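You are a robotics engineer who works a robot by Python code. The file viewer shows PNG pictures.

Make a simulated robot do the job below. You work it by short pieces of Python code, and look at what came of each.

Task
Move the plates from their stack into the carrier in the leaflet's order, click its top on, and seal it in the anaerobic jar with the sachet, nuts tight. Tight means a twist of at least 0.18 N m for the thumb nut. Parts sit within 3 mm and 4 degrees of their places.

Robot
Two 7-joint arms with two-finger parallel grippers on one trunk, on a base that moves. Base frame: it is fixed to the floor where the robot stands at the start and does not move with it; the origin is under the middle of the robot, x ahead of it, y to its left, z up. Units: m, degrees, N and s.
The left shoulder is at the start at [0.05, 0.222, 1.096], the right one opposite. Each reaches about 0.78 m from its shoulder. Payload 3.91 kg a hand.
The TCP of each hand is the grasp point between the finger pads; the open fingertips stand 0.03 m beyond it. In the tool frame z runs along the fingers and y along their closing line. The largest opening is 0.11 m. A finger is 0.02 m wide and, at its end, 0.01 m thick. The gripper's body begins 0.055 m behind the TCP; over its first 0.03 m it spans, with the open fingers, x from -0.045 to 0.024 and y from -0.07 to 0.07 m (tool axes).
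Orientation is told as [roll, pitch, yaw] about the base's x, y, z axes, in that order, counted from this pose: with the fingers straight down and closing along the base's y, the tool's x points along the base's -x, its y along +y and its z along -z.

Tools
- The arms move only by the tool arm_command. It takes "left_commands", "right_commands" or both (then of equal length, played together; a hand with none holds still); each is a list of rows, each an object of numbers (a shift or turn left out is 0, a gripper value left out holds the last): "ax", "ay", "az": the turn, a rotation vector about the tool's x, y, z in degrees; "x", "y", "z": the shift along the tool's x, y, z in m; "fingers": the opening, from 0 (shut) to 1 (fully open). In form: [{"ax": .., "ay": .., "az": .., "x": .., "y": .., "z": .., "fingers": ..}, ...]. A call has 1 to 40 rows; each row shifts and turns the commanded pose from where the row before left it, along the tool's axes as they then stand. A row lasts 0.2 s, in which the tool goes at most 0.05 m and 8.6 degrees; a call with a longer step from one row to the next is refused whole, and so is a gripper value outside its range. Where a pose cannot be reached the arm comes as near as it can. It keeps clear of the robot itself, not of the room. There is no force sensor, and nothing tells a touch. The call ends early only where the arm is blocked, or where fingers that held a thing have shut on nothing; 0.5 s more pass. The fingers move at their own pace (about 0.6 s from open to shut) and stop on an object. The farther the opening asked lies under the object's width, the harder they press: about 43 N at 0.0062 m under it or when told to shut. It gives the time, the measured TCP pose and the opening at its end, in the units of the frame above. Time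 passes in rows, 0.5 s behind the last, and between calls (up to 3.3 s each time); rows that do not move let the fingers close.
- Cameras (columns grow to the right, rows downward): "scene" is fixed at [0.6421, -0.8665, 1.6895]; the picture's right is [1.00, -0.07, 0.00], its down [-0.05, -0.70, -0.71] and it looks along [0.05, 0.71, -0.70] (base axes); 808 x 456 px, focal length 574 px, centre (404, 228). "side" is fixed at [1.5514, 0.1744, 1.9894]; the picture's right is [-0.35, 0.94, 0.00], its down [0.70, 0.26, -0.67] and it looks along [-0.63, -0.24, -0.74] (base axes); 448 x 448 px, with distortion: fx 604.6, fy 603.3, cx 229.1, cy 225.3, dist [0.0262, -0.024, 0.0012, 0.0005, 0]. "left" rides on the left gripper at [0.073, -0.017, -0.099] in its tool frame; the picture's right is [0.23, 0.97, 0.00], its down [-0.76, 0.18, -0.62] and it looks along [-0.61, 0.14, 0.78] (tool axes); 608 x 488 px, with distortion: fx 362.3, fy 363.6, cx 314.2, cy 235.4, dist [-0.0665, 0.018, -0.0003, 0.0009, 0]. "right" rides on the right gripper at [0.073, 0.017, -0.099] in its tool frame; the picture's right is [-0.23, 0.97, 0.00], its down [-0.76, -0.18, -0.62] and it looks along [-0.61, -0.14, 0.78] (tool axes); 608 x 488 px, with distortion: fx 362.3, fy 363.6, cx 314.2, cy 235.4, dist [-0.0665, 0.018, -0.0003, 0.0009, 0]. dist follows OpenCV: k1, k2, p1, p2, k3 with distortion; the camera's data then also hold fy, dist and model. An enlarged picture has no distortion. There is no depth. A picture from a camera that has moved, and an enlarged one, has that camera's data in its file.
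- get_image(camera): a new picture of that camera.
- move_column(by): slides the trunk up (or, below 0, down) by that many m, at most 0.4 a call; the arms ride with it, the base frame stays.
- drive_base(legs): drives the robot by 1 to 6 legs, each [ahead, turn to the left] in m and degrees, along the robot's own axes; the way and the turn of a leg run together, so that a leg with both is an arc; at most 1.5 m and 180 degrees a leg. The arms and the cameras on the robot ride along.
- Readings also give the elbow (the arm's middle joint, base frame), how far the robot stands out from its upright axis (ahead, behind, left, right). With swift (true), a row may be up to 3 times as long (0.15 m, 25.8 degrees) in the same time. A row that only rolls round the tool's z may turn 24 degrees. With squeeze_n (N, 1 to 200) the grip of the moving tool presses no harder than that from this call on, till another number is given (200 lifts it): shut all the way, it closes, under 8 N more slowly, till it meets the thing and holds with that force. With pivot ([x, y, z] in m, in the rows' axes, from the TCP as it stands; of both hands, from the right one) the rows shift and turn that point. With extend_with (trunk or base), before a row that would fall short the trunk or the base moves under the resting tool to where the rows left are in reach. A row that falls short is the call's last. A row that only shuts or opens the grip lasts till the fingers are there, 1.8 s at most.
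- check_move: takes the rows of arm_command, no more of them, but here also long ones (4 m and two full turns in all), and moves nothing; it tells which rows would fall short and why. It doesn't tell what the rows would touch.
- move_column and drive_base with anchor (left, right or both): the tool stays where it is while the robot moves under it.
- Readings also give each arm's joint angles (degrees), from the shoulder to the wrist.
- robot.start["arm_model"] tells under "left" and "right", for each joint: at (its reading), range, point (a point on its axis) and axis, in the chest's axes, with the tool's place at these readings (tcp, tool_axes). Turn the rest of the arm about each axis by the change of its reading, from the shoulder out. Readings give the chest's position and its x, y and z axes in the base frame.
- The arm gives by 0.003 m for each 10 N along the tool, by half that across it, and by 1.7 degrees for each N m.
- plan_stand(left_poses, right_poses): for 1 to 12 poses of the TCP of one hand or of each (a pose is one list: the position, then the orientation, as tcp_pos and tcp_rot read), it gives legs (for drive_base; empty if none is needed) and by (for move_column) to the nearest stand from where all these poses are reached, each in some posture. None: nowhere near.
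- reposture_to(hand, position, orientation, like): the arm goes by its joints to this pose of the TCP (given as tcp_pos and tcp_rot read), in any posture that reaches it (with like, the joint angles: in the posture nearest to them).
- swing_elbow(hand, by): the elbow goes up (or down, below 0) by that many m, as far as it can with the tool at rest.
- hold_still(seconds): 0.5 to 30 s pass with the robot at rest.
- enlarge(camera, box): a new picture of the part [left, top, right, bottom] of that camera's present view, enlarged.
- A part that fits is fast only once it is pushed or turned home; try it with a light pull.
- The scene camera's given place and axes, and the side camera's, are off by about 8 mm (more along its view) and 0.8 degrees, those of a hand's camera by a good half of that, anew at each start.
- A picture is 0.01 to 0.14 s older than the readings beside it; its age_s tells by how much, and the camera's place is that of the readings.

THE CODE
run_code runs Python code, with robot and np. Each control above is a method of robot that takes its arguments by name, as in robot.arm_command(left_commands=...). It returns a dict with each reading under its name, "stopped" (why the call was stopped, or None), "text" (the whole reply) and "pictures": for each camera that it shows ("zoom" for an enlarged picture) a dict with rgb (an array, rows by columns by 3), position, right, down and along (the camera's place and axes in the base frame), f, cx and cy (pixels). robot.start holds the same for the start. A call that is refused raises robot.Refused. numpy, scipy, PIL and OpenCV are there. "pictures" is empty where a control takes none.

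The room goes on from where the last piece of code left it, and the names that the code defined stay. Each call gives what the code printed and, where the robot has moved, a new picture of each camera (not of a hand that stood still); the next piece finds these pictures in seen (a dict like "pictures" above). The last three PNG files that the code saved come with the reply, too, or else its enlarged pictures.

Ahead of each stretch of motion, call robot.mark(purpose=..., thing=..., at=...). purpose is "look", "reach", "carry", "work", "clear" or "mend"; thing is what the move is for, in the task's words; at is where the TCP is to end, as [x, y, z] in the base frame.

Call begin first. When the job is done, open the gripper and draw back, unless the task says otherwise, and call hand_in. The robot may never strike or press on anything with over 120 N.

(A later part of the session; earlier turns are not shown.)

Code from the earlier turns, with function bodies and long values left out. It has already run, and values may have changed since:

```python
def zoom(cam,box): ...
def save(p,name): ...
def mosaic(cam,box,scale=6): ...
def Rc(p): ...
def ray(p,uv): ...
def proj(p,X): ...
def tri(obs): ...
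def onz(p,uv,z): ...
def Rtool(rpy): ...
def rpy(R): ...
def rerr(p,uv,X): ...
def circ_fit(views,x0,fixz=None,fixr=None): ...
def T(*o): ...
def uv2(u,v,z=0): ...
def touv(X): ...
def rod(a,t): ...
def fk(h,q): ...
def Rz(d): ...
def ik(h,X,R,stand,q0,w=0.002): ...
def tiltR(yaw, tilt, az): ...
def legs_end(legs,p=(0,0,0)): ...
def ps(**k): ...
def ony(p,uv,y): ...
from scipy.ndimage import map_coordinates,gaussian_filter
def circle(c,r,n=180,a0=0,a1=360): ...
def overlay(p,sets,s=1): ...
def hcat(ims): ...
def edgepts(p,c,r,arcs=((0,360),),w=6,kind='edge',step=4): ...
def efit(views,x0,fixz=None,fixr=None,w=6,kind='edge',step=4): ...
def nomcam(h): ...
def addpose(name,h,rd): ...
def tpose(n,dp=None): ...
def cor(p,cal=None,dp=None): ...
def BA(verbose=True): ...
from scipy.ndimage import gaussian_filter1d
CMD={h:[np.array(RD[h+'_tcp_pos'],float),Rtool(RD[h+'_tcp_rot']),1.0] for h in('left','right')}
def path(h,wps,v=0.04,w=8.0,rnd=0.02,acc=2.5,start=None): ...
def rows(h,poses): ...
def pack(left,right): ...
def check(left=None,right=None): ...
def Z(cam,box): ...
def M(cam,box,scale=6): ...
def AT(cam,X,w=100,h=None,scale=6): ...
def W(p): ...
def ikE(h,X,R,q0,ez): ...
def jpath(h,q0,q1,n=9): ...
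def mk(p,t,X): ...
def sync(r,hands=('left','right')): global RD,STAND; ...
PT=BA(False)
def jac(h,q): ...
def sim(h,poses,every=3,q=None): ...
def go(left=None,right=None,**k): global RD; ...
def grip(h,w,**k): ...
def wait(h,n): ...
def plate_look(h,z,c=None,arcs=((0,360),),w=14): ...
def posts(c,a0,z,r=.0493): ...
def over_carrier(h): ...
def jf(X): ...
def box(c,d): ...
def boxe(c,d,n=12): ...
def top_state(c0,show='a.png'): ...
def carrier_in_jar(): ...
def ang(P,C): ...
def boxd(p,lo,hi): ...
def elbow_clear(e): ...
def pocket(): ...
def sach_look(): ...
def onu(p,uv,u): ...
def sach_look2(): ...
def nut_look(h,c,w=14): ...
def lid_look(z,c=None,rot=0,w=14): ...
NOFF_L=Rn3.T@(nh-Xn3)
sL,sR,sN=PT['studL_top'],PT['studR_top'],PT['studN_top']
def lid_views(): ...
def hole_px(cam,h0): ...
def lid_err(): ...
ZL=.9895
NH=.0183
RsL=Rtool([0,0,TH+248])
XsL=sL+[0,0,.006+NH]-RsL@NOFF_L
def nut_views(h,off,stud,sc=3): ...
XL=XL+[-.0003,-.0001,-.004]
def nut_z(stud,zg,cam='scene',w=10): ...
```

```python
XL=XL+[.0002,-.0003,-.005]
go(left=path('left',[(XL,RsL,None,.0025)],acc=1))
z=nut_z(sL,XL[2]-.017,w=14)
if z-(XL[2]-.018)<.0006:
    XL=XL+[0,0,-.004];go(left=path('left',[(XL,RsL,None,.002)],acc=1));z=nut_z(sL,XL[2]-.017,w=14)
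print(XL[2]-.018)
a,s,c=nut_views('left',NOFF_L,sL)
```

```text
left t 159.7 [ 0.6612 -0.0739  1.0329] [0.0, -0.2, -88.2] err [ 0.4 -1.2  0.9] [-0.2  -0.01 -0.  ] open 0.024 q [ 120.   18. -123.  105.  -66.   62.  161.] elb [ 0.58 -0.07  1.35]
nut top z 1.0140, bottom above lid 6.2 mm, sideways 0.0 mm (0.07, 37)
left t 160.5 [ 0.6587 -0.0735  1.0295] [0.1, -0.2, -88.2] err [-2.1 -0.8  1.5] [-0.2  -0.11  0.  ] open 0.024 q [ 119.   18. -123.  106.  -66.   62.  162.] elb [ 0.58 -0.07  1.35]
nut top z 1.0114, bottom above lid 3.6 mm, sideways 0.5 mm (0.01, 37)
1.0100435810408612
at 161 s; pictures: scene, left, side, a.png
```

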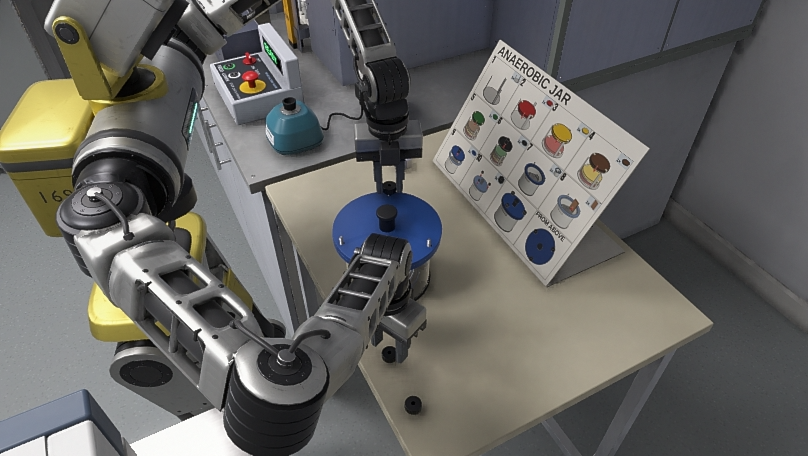

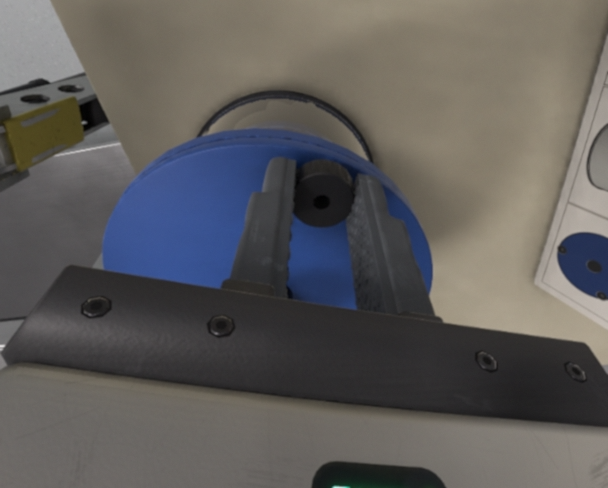

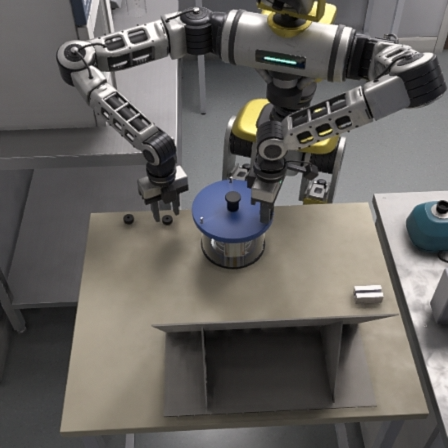

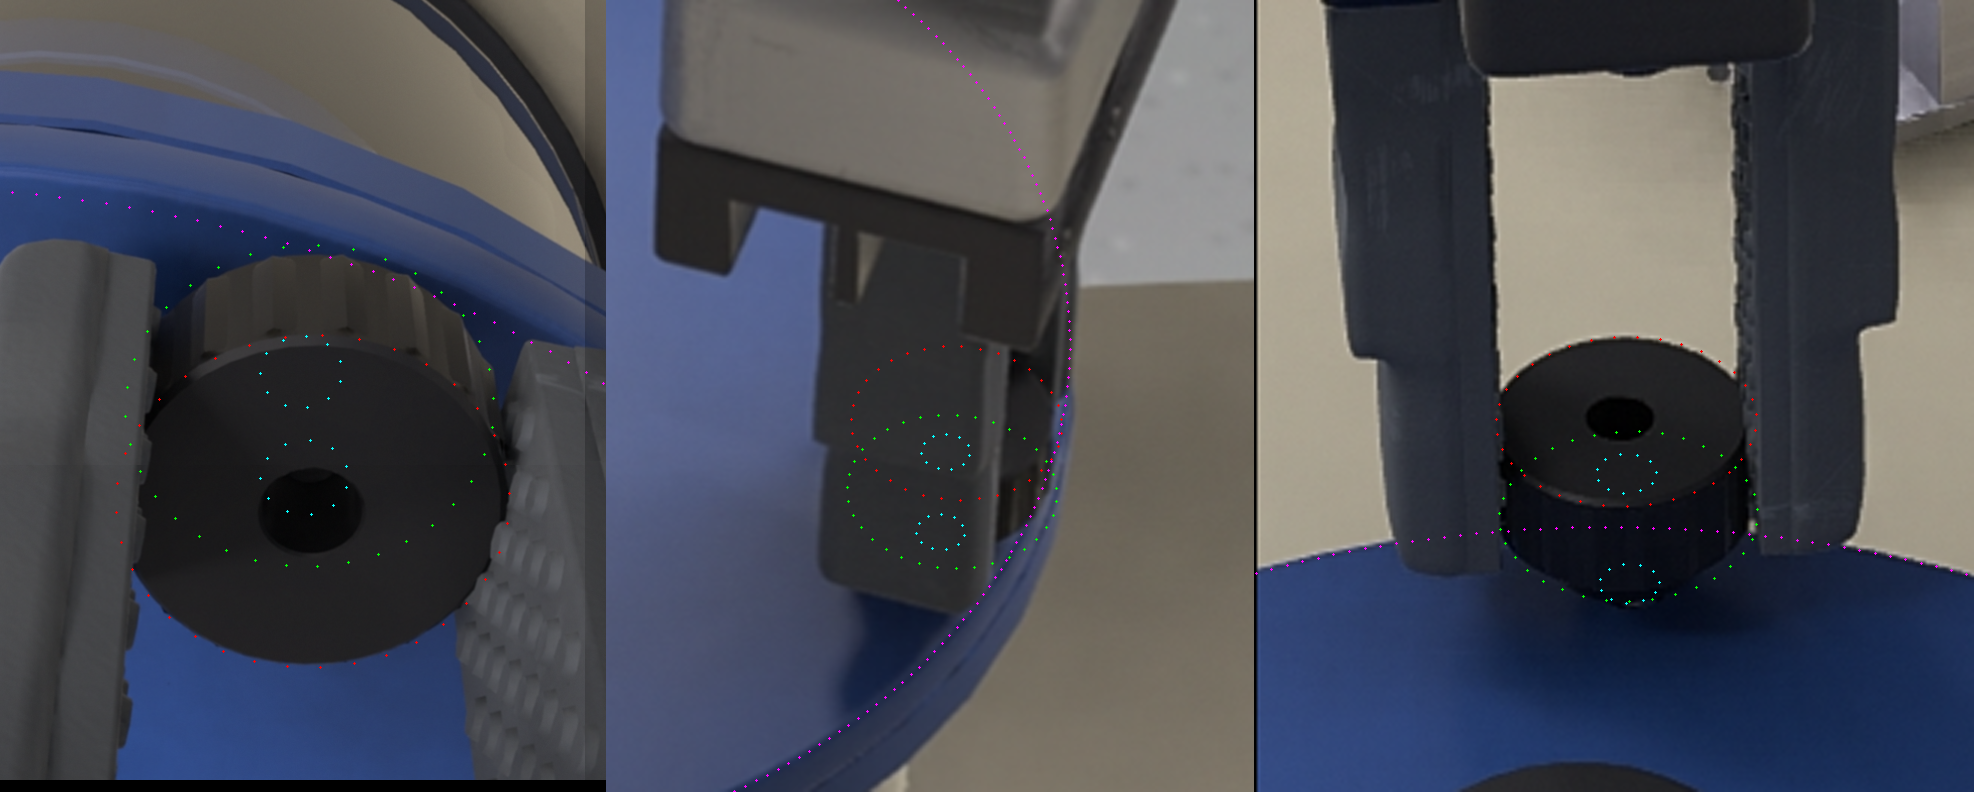

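```python
def twist(h,deg,dz=0,g=None,step=22.0):
    X,R,g0=CMD[h];g=g0 if g is None else g/.11;out=[];a=0;sg=np.sign(deg);deg=abs(deg)
    if dz:
        a=min(8,deg);X=X+[0,0,dz];out.append((X,Rz(sg*a)@R,g))
    n=int(np.ceil((deg-a)/step))
    for k in range(1,n+1): out.append((X,Rz(sg*(a+(deg-a)*k/n))@R,g))
    return out
def knurl(h,off):
    X,R=CMD[h][:2];nt=X+R@off;a=AT(h,nt,101,81,6)
    g=efit([(a,[(0,360)])],[*nt,.0034],fixz=nt[2],fixr=.0034,w=14,step=10)[0][:3]
    az=rpy(R)[2]+180;ths=np.arange(-50,50,.25);I=0
    G=gaussian_filter(a['rgb'].astype(float).mean(2),1)
    for dz in np.linspace(.003,.009,7):
        P=proj(cor(a),np.c_[g[0]+.0125*np.cos(np.radians(az+ths)),g[1]+.0125*np.sin(np.radians(az+ths)),np.full(len(ths),g[2]-dz)]);I=I+map_coordinates(G,[P[:,1],P[:,0]],order=1)
    im=np.clip(a['rgb'].astype(float)*2.2,0,255).astype(np.uint8)
    return np.round(R.T@(g-X)*1000,2),im[20:440,90:520]
k0=knurl('left',NOFF_L)
mk('work','thumb nut',XL-[0,0,.003])
go(left=twist('left',-180,-.001))
z=nut_z(sL,z-.001,w=14);k1=knurl('left',NOFF_L);print(k0[0],k1[0])
a,s,c=nut_views('left',NOFF_L,sL);save(hcat([k0[1],k1[1]]),'b.png')
```

```text
left t 163.3 [ 0.6596 -0.0735  1.0298] [-0.1, 0.1, 91.7] err [-1.2 -0.8  2.8] [-0.1 -0.1 -0.1] open 0.024 q [ 106.   24. -108.  105.  -79.   76.  -14.] elb [ 0.6  -0.05  1.29]
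nut top z 1.0109, bottom above lid 3.1 mm, sideways 0.5 mm (0.02, 37)
[ 0.38 -0.29 18.  ] [ 0.2  -0.17 18.  ]
at 163 s; pictures: scene, left, side, a.png, b.png
```

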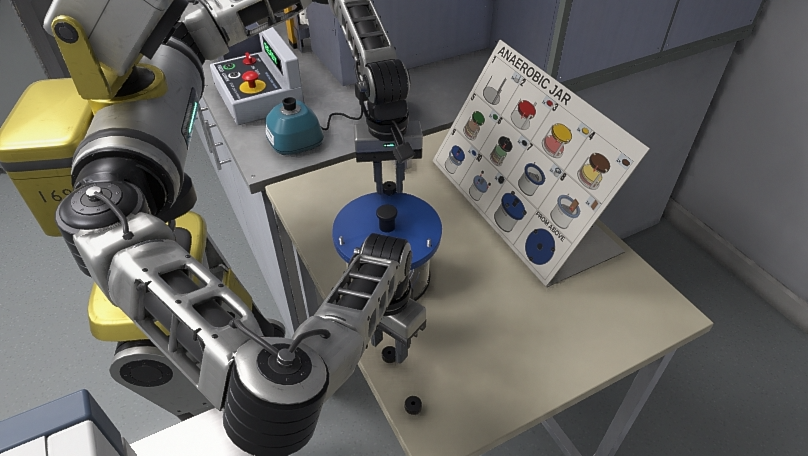

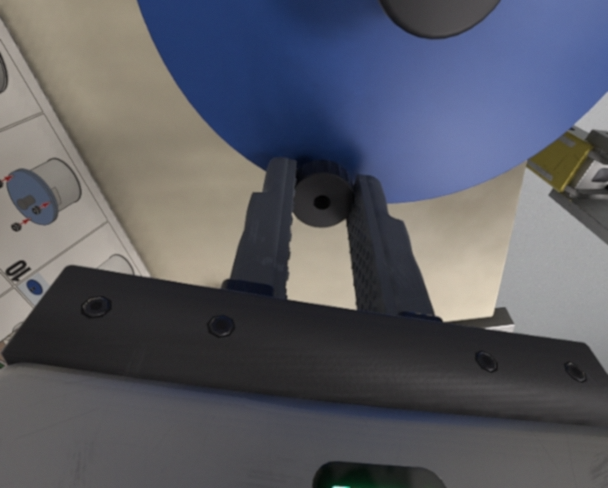

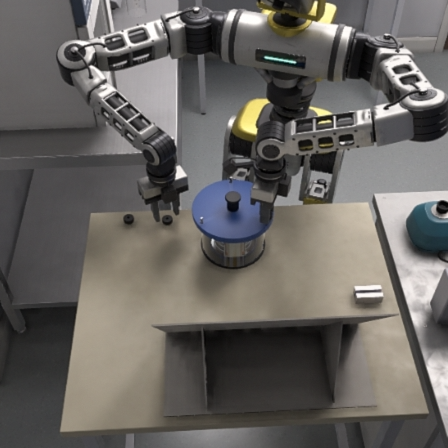

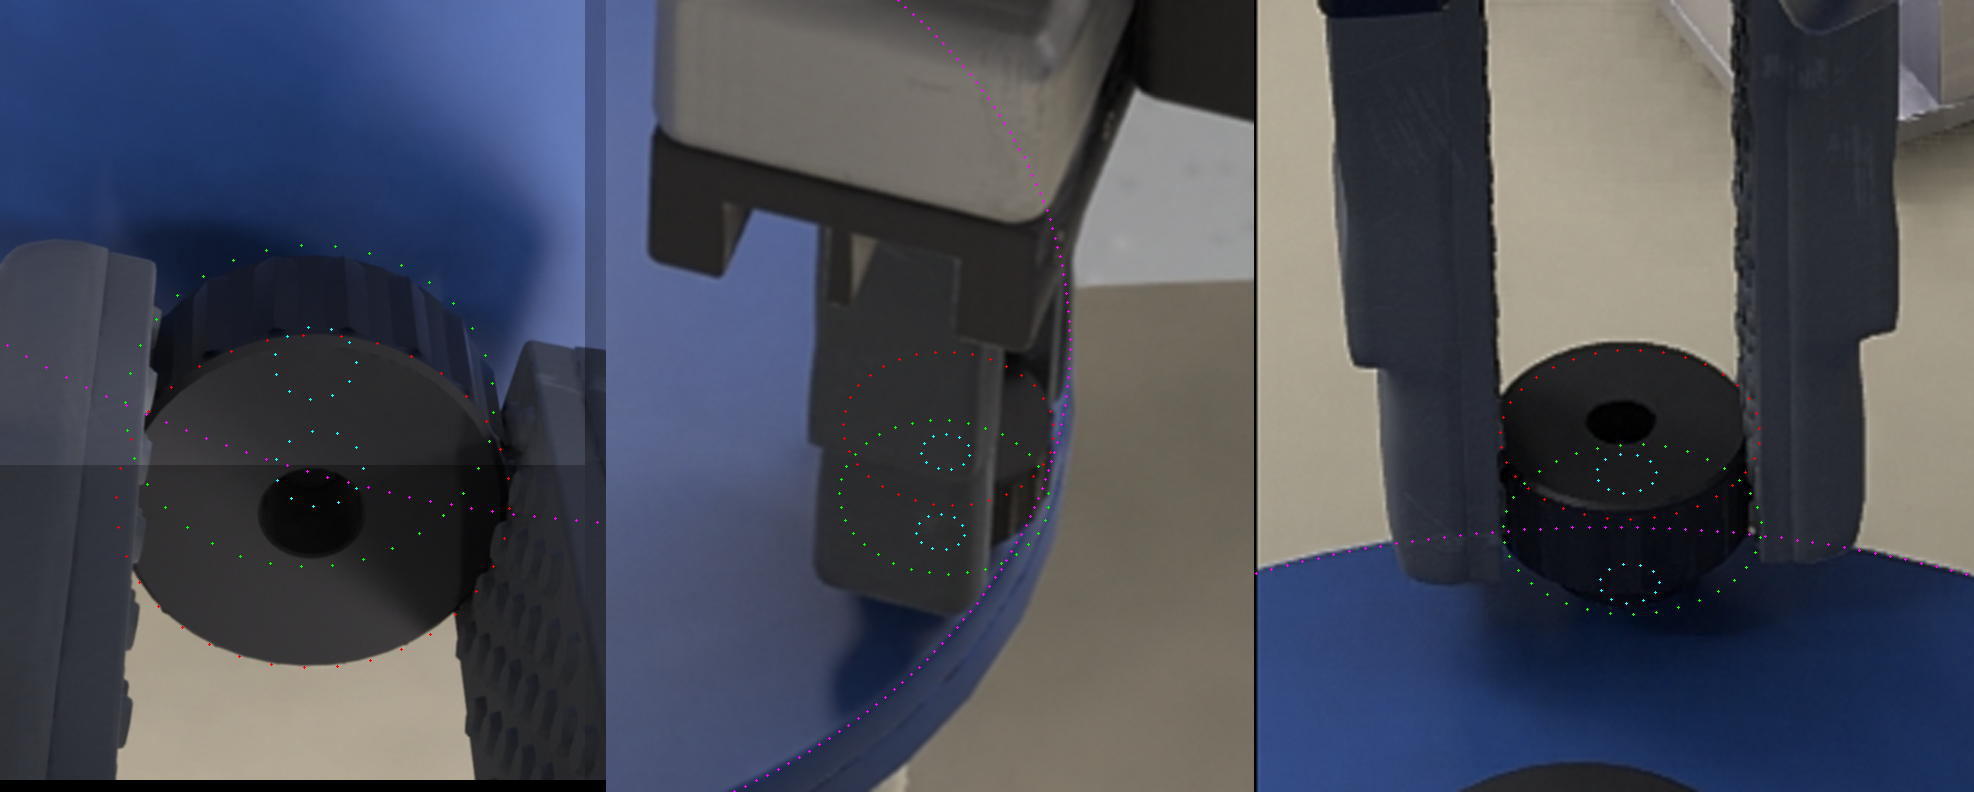

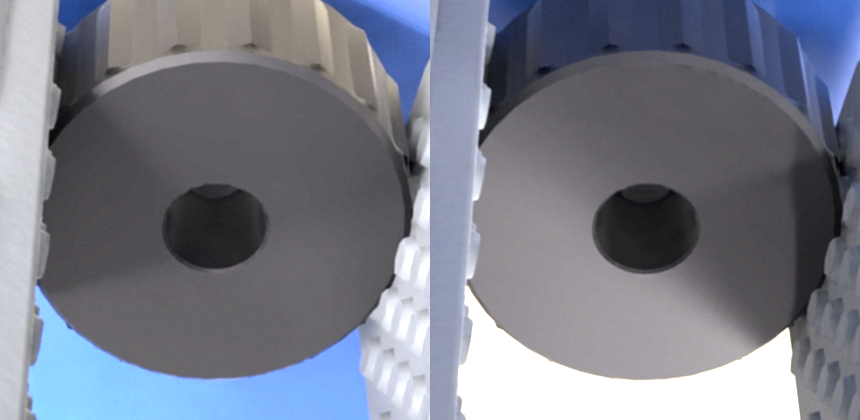

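```python
go(left=twist('left',-145,0));k2=knurl('left',NOFF_L)
def regrip(h,deg,zt,sq,xy=None):
    X,R,_=CMD[h];X2=np.r_[X[:2] if xy is None else xy,zt];g=.036/.11
    P=[(X2,R,0),(X2,R,g)];n=int(np.ceil(deg/23.5))
    P+=[(X2,Rz(deg*k/n)@R,g) for k in range(1,n+1)];P+=[(X2,P[-1][1],g),(X2,P[-1][1],0)]
    return go(**{h:P},squeeze_n=sq)
regrip('left',325,1.0105+.018,16)
z=nut_z(sL,1.0105);k3=knurl('left',NOFF_L)
go(left=twist('left',-180,-.001));z=nut_z(sL,z-.0005);k4=knurl('left',NOFF_L)
print(k2[0],k3[0],k4[0]);save(hcat([k2[1],k3[1],k4[1]]),'b.png')
```

```text
left t 165.1 [ 0.6595 -0.073   1.0294] [-0.2, -0.1, -53.2] err [-1.3 -0.3  2.4] [-0.2  0.1 -0. ] open 0.024 q [ 100.   25. -101.  106.  -83.   81. -158.] elb [ 0.6  -0.05  1.26]
left t 170.6 [ 0.6596 -0.0731  1.0295] [0.2, 0.0, -88.2] err [-1.2 -0.4  1. ] [ 0.01 -0.2  -0.  ] open 0.024 q [ 119.   18. -124.  106.  -67.   62.  162.] elb [ 0.57 -0.07  1.35]
nut top z 1.0105, bottom above lid 2.7 mm, sideways 0.4 mm (0.01, 37)
left t 173.0 [ 0.661  -0.0733  1.0277] [0.1, 0.0, 91.6] err [ 0.2 -0.6  0.2] [-0.   0.1 -0.2] open 0.024 q [ 106.   23. -108.  105.  -78.   75.  -14.] elb [ 0.6  -0.06  1.29]
nut top z 1.0100, bottom above lid 2.2 mm, sideways 0.5 mm (0.07, 37)
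[ 0.36 -0.23 18.  ] [ 0.46 -0.26 18.  ] [ 0.28 -0.16 18.  ]
at 173 s; pictures: scene, side, b.png
```

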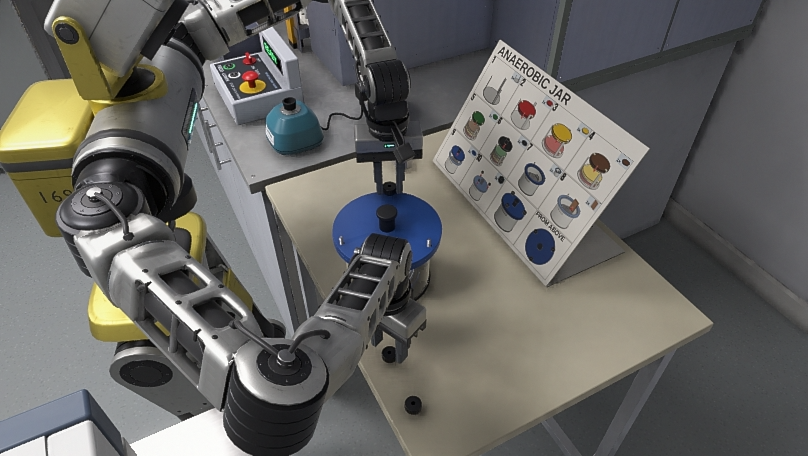

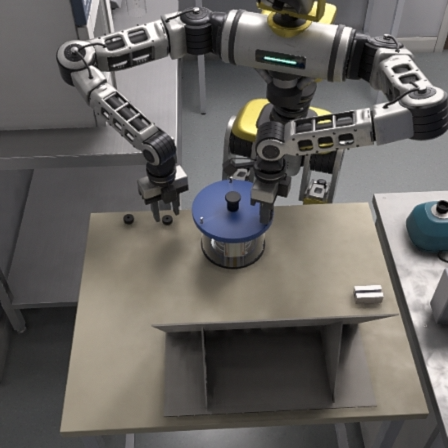

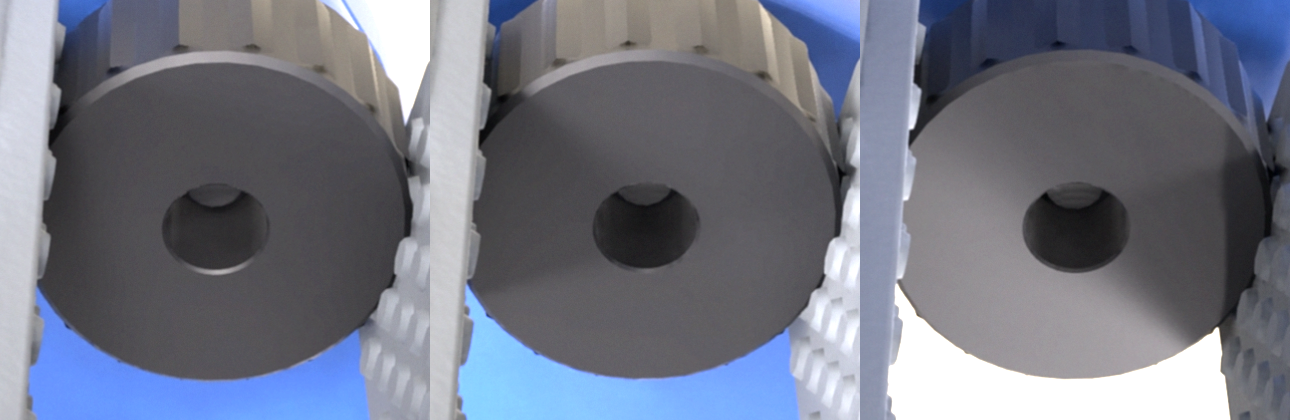

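```python
def knurl(h,off):
    X,R=CMD[h][:2];nt=X+R@off;a=AT(h,nt,101,81,6)
    g=efit([(a,[(0,360)])],[*nt,.0034],fixz=nt[2],fixr=.0034,w=16,step=10)[0][:3]
    az=rpy(R)[2]+180;ths=np.arange(-30,50,.25) if h=='left' else np.arange(-50,30,.25)
    G=a['rgb'].astype(float).mean(2);G=gaussian_filter(G,1.5)/gaussian_filter(G,(5,2));I=[]
    for r_ in np.linspace(.0128,.0136,7):
        P=proj(cor(a),np.c_[g[0]+r_*np.cos(np.radians(az+ths)),g[1]+r_*np.sin(np.radians(az+ths)),np.full(len(ths),g[2])]);I.append(map_coordinates(G,[P[:,1],P[:,0]],order=1))
    I=np.min(I,0).reshape(4,-1).mean(0);ph=ths[:80][gaussian_filter1d(I,2,mode='wrap').argmin()]%20
    im=np.clip(a['rgb'].astype(float)*2.2,0,255).astype(np.uint8)
    return (np.round(R.T@(g-X)*1000,2).tolist(),float(ph)),im[20:440,90:520]
k4=knurl('left',NOFF_L)
go(left=twist('left',-145,-.0006));k5=knurl('left',NOFF_L)
def slipped(a,b): return abs((a[0][1]-b[0][1]+10)%20-10)
print(k4[0],k5[0]);ims=[k4[1],k5[1]]
if slipped(k4,k5)<1.3:
    regrip('left',325,1.0096+.0178,16);z=nut_z(sL,1.0096);k6=knurl('left',NOFF_L)
    go(left=twist('left',-180,-.001));z=nut_z(sL,z-.0005);k7=knurl('left',NOFF_L);print(k6[0],k7[0]);ims+=[k6[1],k7[1]]
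save(hcat(ims),'b.png')
```

```text
left t 175.1 [ 0.6608 -0.0729  1.0273] [0.0, -0.2, -53.3] err [-0.  -0.2  0.4] [-0.16 -0.12 -0.1 ] open 0.024 q [ 100.   25. -101.  106.  -83.   81. -158.] elb [ 0.6  -0.05  1.26]
([0.29, -0.15, 18.0], 18.5) ([0.4, -0.24, 18.0], 18.5)
left t 180.4 [ 0.6621 -0.0734  1.0268] [0.1, 0.2, -88.2] err [ 1.3 -0.7 -0.6] [ 0.2  -0.09 -0.  ] open 0.024 q [ 119.   18. -123.  106.  -67.   62.  162.] elb [ 0.57 -0.07  1.34]
nut top z 1.0096, bottom above lid 1.8 mm, sideways 0.4 mm (0.01, 37)
left t 182.7 [ 0.6621 -0.0737  1.0263] [0.0, 0.2, 91.4] err [ 1.3 -1.  -0.1] [-0.2  -0.01 -0.4 ] open 0.024 q [ 106.   24. -108.  106.  -79.   75.  -14.] elb [ 0.6  -0.05  1.29]
nut top z 1.0091, bottom above lid 1.3 mm, sideways 0.4 mm (0.07, 37)
([0.04, -0.16, 18.0], 13.75) ([-0.08, -0.04, 18.0], 14.75)
at 183 s; pictures: scene, side, b.png
```

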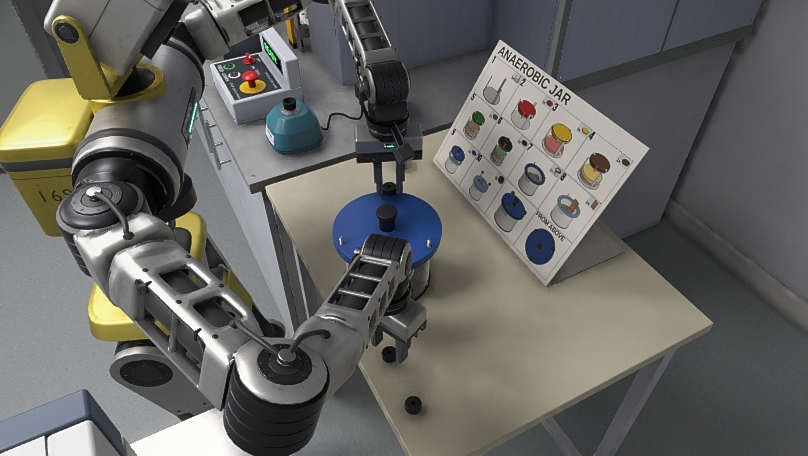

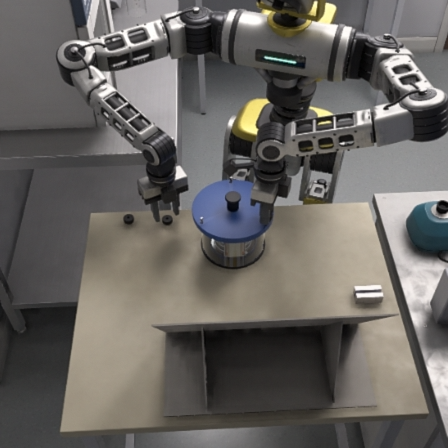

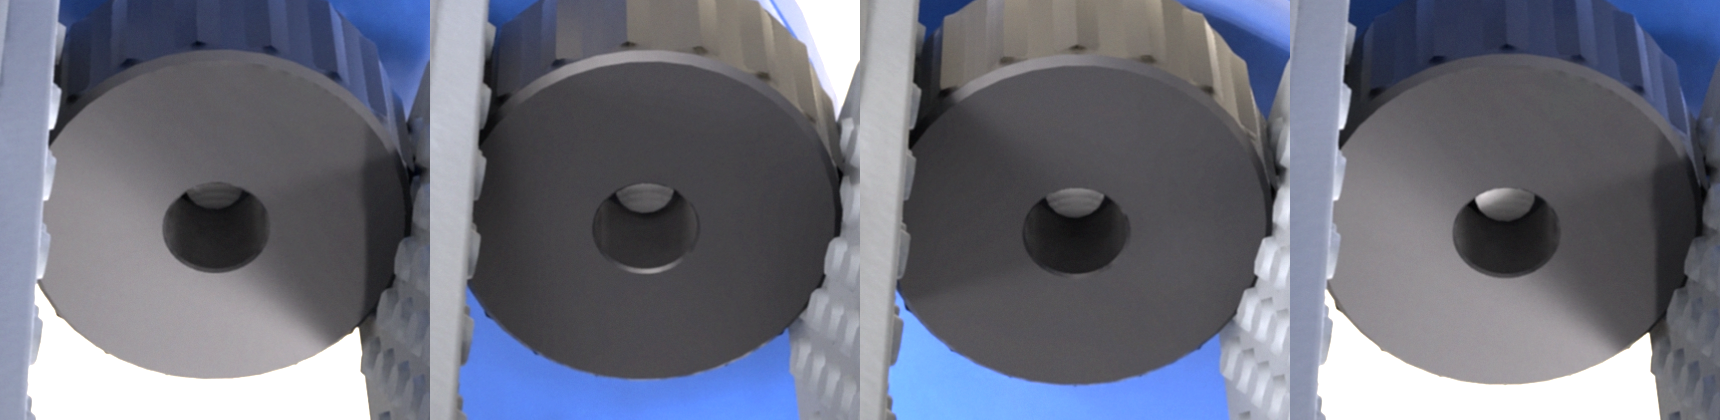

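```python
def jar_shift():
    o=[]
    for k in('R','N'):
        p=PT['stud%s_top'%k];a=AT('side',p,14,14,6);g=gaussian_filter(a['rgb'].astype(float).min(2),2);y,x=np.unravel_index(g.argmax(),g.shape)
        o.append(np.round(touv(onz(cor(a),(x,y),p[2])-p)[:2]*1000,1).tolist())
    return o
ims=[k7[1]];kp=k7;done=0
for st in (49,49,47):
    go(left=twist('left',-st,-.0003 if done==0 else 0,step=17));done+=st;k=knurl('left',NOFF_L);ims.append(k[1]);print(done,k[0],'jar',jar_shift())
    if slipped(k,kp)>2: break
    kp=k
save(hcat(ims),'b.png')
```

```text
left t 184.1 [ 0.6593 -0.0728  1.0276] [-0.1, 0.1, 42.5] err [-1.5 -0.1  1.5] [-0.14  0.01 -0.3 ] open 0.024 q [ 104.   24. -106.  106.  -80.   77.  -62.] elb [ 0.6  -0.05  1.28]
49 ([0.09, -0.09, 18.0], 14.0) jar [[0.0, 0.2], [-0.5, -0.0]]
left t 185.2 [ 0.6593 -0.0727  1.0275] [-0.1, 0.0, -6.3] err [-1.5  0.   1.4] [-0.1   0.01 -0.1 ] open 0.024 q [ 102.   25. -103.  105.  -82.   79. -111.] elb [ 0.6  -0.05  1.27]
98 ([0.11, -0.02, 18.0], 14.0) jar [[0.0, 0.2], [-0.5, -0.0]]
left t 186.4 [ 0.6593 -0.0726  1.0274] [-0.1, -0.1, -53.7] err [-1.5  0.1  1.3] [-0.14  0.02 -0.5 ] open 0.024 q [ 100.   25. -102.  105.  -83.   80. -158.] elb [ 0.6  -0.05  1.26]
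145 ([0.06, -0.16, 18.0], 14.0) jar [[0.0, 0.2], [-0.5, -0.0]]
at 186 s; pictures: scene, left, side, b.png
```

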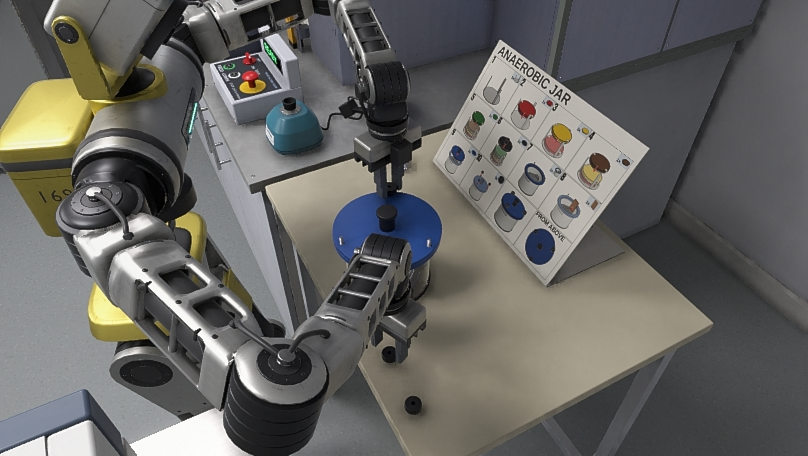

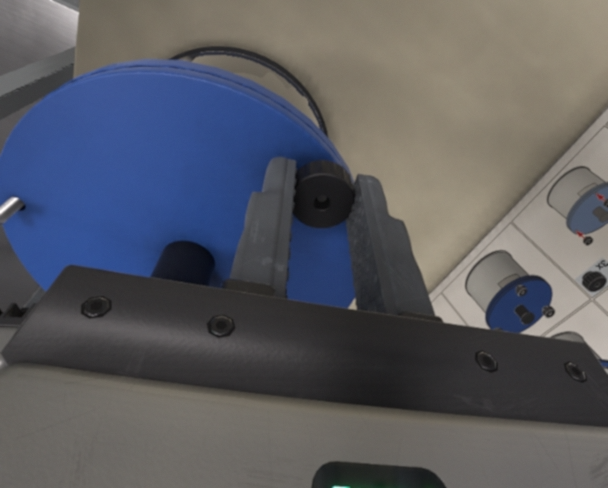

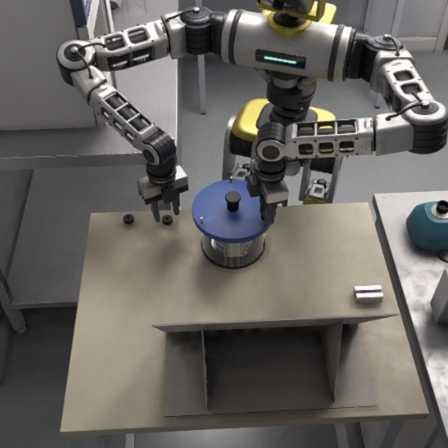

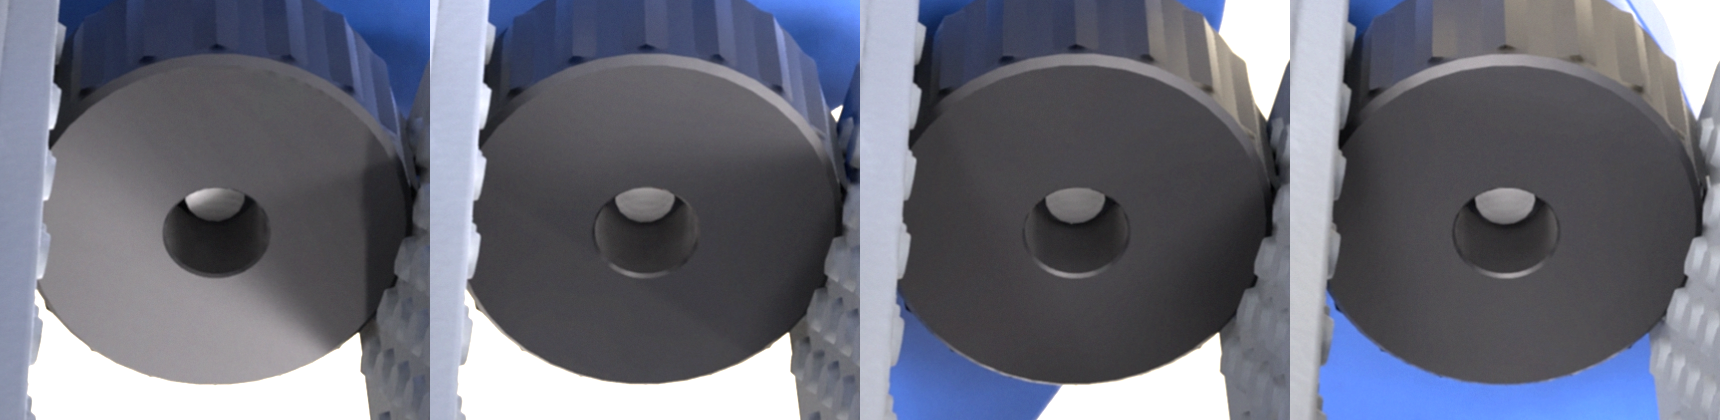

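```python
regrip('left',325,1.0087+.0178,18);z=nut_z(sL,1.0087);kp=knurl('left',NOFF_L);ims=[kp[1]];done=0;print(kp[0])
for st in (70,50,50,50,50,50):
    go(left=twist('left',-st,-.0005 if done==0 else 0,step=17));done+=st;k=knurl('left',NOFF_L);ims.append(k[1]);js=jar_shift();print(done,k[0],'jar',js)
    if slipped(k,kp)>2 or np.abs(js).max()>1.2: break
    kp=k
save(hcat(ims[-4:]),'b.png')
```

```text
left t 191.2 [ 0.6594 -0.0728  1.0276] [0.1, 0.0, -88.3] err [-1.4 -0.1  1.1] [ 0.  -0.1 -0.1] open 0.024 q [ 118.   18. -123.  106.  -68.   62.  162.] elb [ 0.58 -0.07  1.34]
nut top z 1.0088, bottom above lid 1.0 mm, sideways 0.4 mm (0.01, 37)
([0.37, -0.21, 18.0], 7.75)
left t 192.6 [ 0.6593 -0.0728  1.0274] [0.0, 0.0, -158.5] err [-1.5 -0.1  1.4] [ 0.   0.  -0.3] open 0.0244 q [ 113.   21. -116.  106.  -73.   68.   94.] elb [ 0.59 -0.06  1.32]
70 ([0.25, -0.14, 18.0], 10.5) jar [[0.0, 0.2], [-0.5, -0.0]]
at 193 s; pictures: scene, left, side, b.png
```

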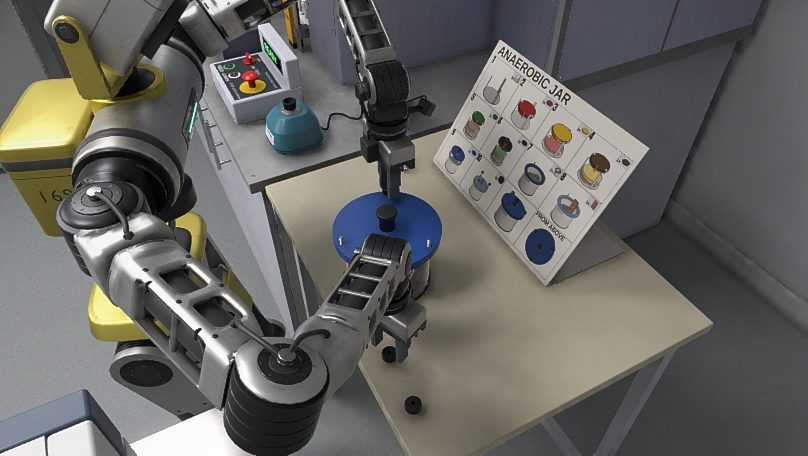

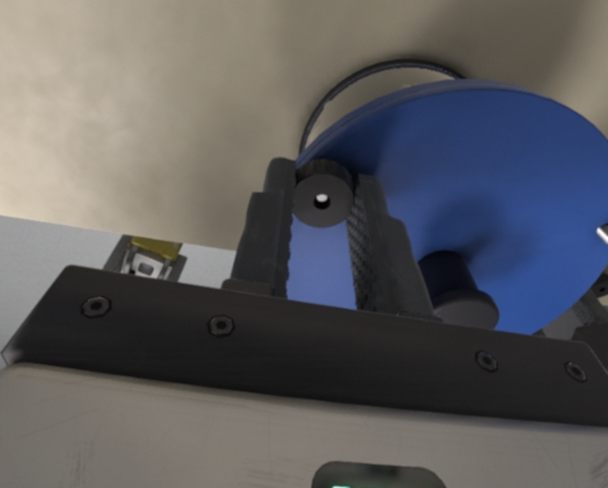

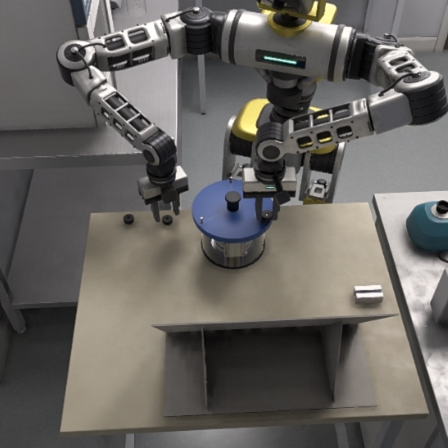

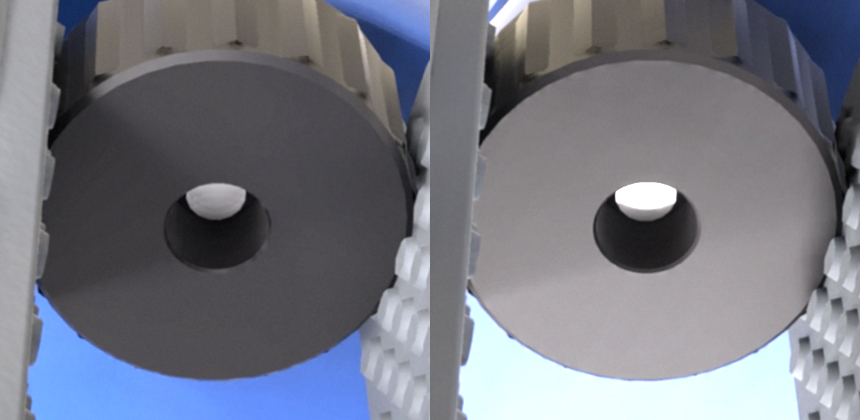

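```python
def yaw_from_cam(h):
    # true hand yaw from two far features seen by the hand camera
    pass
kp=k
go(left=twist('left',-10,0,step=5));k=knurl('left',NOFF_L);print(kp[0],k[0],jar_shift())
save(hcat([kp[1],k[1]]),'b.png');a,s,c=nut_views('left',NOFF_L,sL)
```

```text
left t 193.4 [ 0.6593 -0.0728  1.0274] [-0.1, 0.2, -168.6] err [-1.5 -0.1  1.4] [ 0.14 -0.18 -0.4 ] open 0.0244 q [ 112.   21. -115.  106.  -74.   69.   85.] elb [ 0.59 -0.06  1.31]
([0.25, -0.14, 18.0], 10.5) ([0.28, -0.11, 18.0], 9.75) [[0.0, 0.2], [-0.5, -0.0]]
at 193 s; pictures: scene, left, side, b.png, a.png
```

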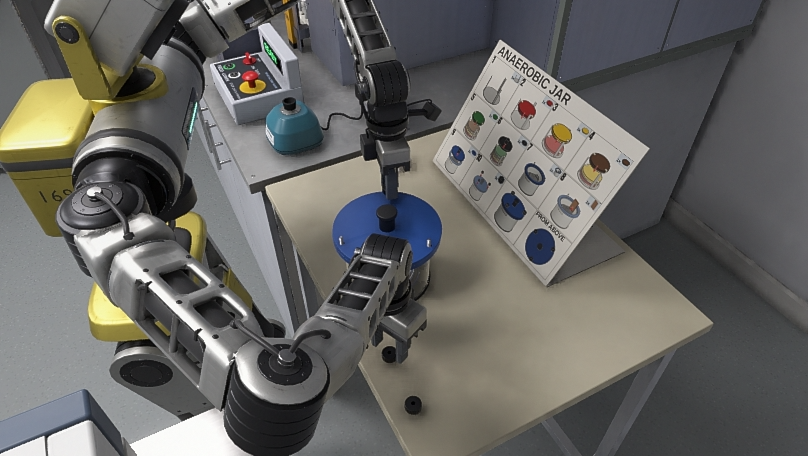

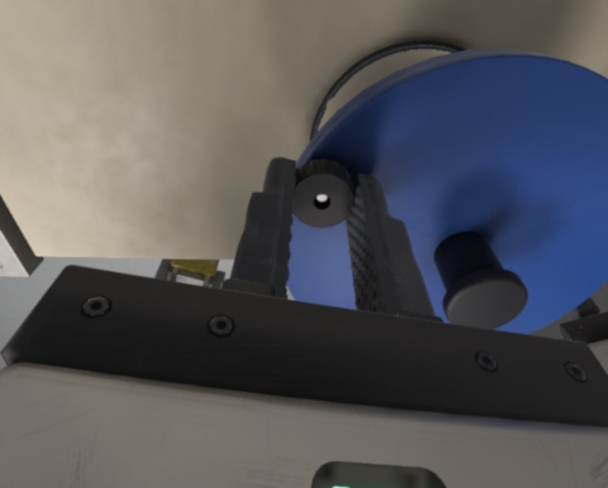

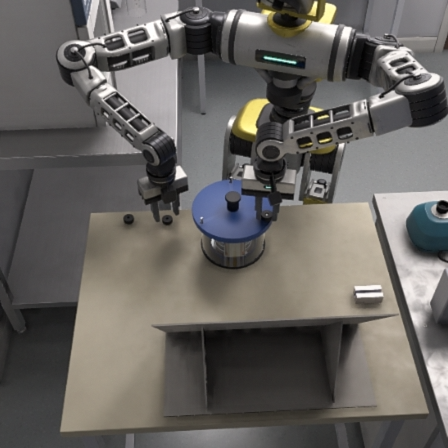

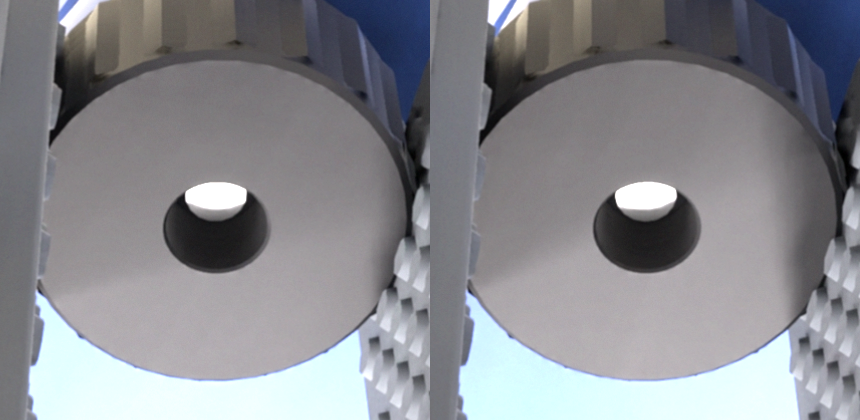

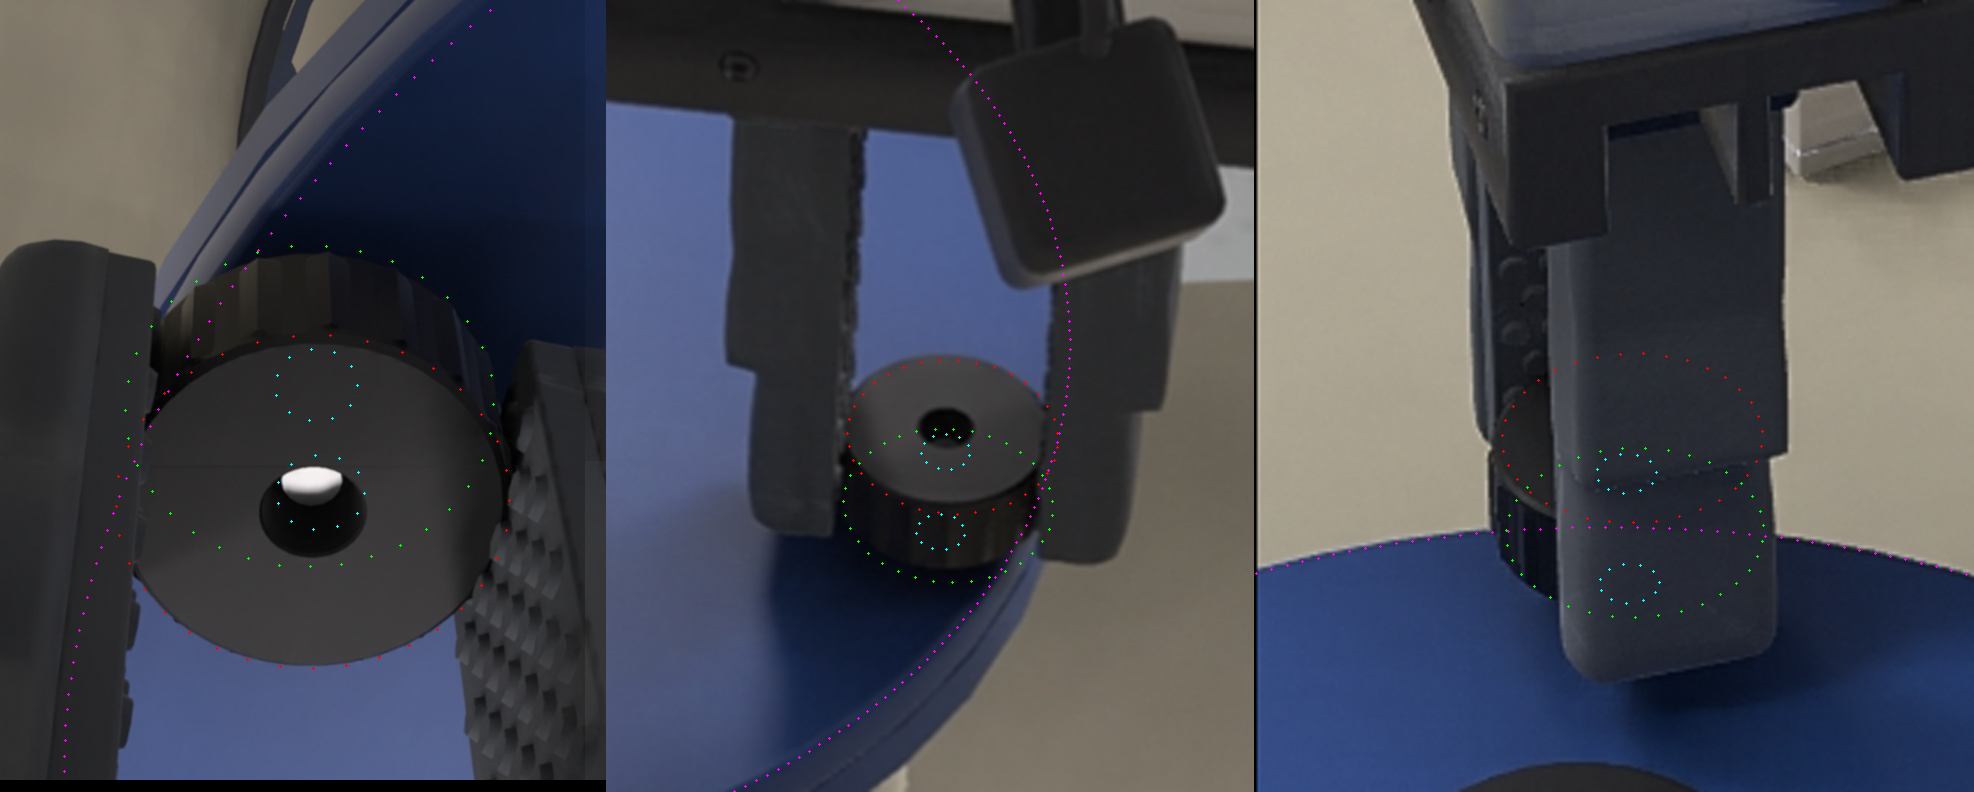

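```python
kp=k;ims=[k[1]];done=80
for st in (50,50,50,50,45):
    go(left=twist('left',-st,0,step=17));done+=st;k=knurl('left',NOFF_L);ims.append(k[1]);js=jar_shift();print(done,k[0],'jar',js)
    if slipped(k,kp)>3 or np.abs(js).max()>1.2: break
    kp=k
save(hcat(ims[-4:]),'b.png')
```

```text
left t 194.3 [ 0.6592 -0.0727  1.0273] [-0.2, 0.2, 141.6] err [-1.6  0.   1.3] [ 0.03 -0.28 -0.2 ] open 0.0244 q [ 108.   23. -111.  106.  -77.   72.   36.] elb [ 0.59 -0.06  1.3 ]
130 ([0.29, -0.12, 18.0], 7.0) jar [[0.0, 0.2], [-0.5, -0.0]]
left t 195.4 [ 0.6593 -0.0726  1.0271] [-0.3, 0.2, 91.3] err [-1.5  0.1  1.1] [-0.19 -0.31 -0.5 ] open 0.0244 q [ 106.   24. -108.  106.  -79.   75.  -14.] elb [ 0.6  -0.05  1.29]
180 ([0.25, -0.16, 18.0], 7.25) jar [[0.0, 0.2], [-0.5, -0.0]]
left t 196.4 [ 0.6603 -0.0718  1.026 ] [-0.1, 0.0, 41.4] err [-0.5  0.9  0. ] [-0.07 -0.07 -0.4 ] open 0.0244 q [ 103.   24. -105.  106.  -81.   78.  -63.] elb [ 0.6  -0.05  1.27]
230 ([0.41, -0.12, 18.0], 8.5) jar [[0.0, 0.2], [-0.5, -0.0]]
left t 197.4 [ 0.6603 -0.0718  1.0259] [0.0, 0.0, -8.5] err [-0.5  0.9 -0.1] [ 0.   0.  -0.3] open 0.0244 q [ 101.   25. -103.  106.  -82.   80. -113.] elb [ 0.6  -0.05  1.27]
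280 ([0.43, -0.13, 18.0], 8.25) jar [[0.0, 0.2], [-0.5, -0.0]]
left t 198.8 [ 0.6603 -0.0718  1.0257] [0.0, -0.1, -53.4] err [-0.5  0.9 -0.3] [-0.08 -0.06 -0.2 ] open 0.0244 q [  99.   25. -101.  106.  -84.   81. -158.] elb [ 0.6  -0.05  1.26]
325 ([0.44, -0.16, 18.0], 8.25) jar [[0.0, 0.2], [-0.5, -0.0]]
at 199 s; pictures: scene, left, side, b.png
```

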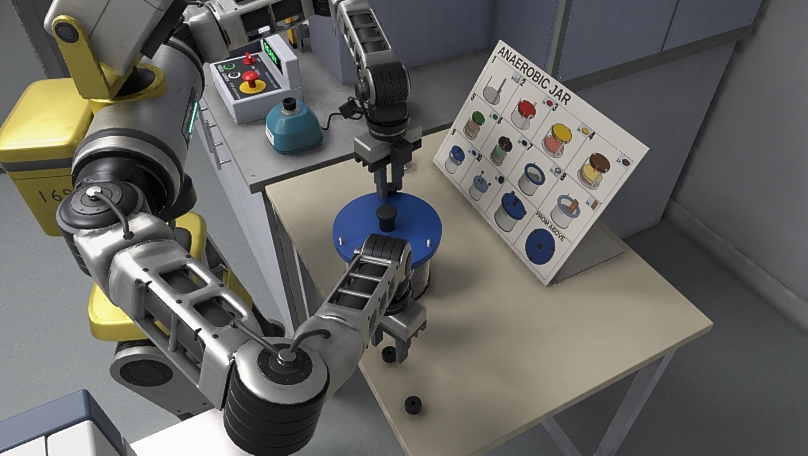

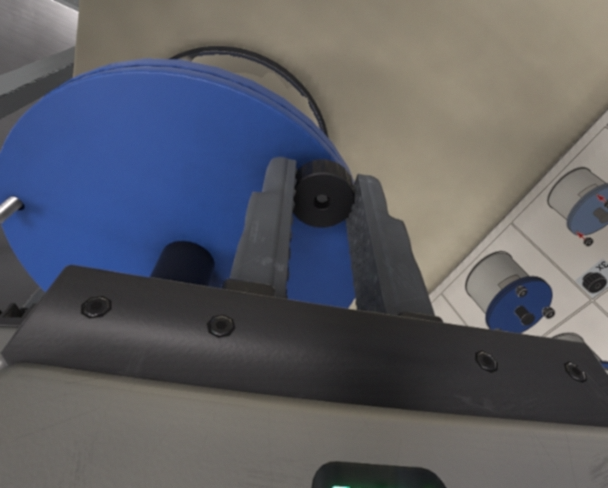

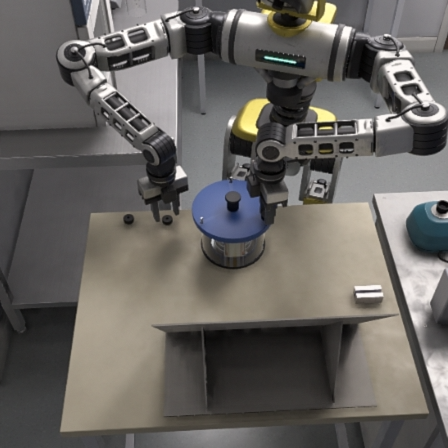

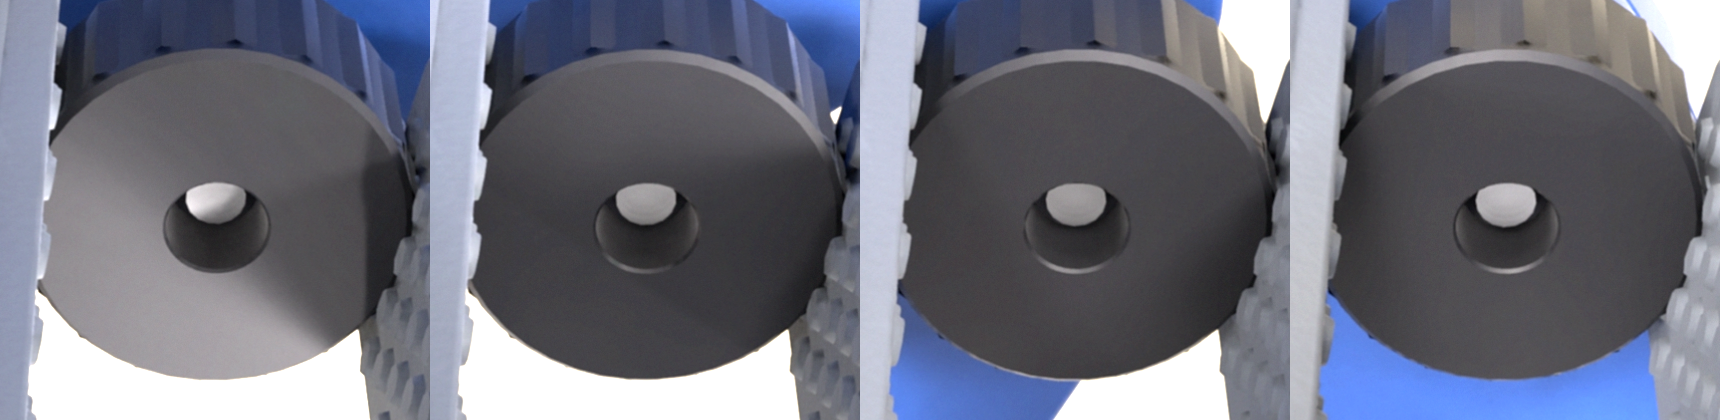

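```python
regrip('left',325,1.0079+.0178,18);z=nut_z(sL,1.0079);kp=knurl('left',NOFF_L);ims=[kp[1]];done=0;print(kp[0])
for st in (50,50,50,50,50,50):
    go(left=twist('left',-st,0,step=17));done+=st;k=knurl('left',NOFF_L);ims.append(k[1]);js=jar_shift();print(done,k[0],'jar',js)
    if slipped(k,kp)>3.3 or np.abs(js).max()>1.2: break
    kp=k
save(hcat(ims[-4:]),'b.png')
```

```text
left t 204.1 [ 0.6613 -0.0742  1.0279] [0.2, 0.0, -88.5] err [ 0.5 -1.5  2.2] [ 0.01 -0.2  -0.3 ] open 0.0244 q [ 118.   18. -122.  106.  -68.   63.  162.] elb [ 0.58 -0.07  1.34]
nut top z 1.0079, bottom above lid 0.1 mm, sideways 0.6 mm (0.02, 37)
([1.29, -0.39, 18.0], 4.0)
left t 205.2 [ 0.6612 -0.074   1.0277] [0.1, -0.2, -138.8] err [ 0.4 -1.3  2. ] [-0.21  0.08 -0.6 ] open 0.0244 q [ 113.   21. -117.  106.  -73.   68.  114.] elb [ 0.59 -0.07  1.32]
50 ([1.13, -0.35, 18.0], 4.25) jar [[0.0, 0.2], [-0.5, -0.0]]
left t 206.1 [ 0.6613 -0.0739  1.0276] [0.2, -0.1, 171.3] err [ 0.5 -1.2  1.9] [-0.18  0.13 -0.5 ] open 0.0244 q [ 110.   22. -113.  105.  -75.   71.   65.] elb [ 0.59 -0.06  1.31]
100 ([1.14, -0.25, 18.0], 4.5) jar [[0.0, 0.2], [-0.5, -0.0]]
left t 207.2 [ 0.6612 -0.0737  1.0275] [-0.1, 0.2, 121.5] err [ 0.4 -1.   1.8] [-0.12 -0.19 -0.3 ] open 0.0246 q [ 107.   23. -110.  106.  -78.   74.   16.] elb [ 0.59 -0.05  1.29]
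150 ([1.22, -0.3, 18.0], 4.75) jar [[0.0, 0.2], [-25.0, 6.5]]
at 207 s; pictures: scene, left, side, b.png
```

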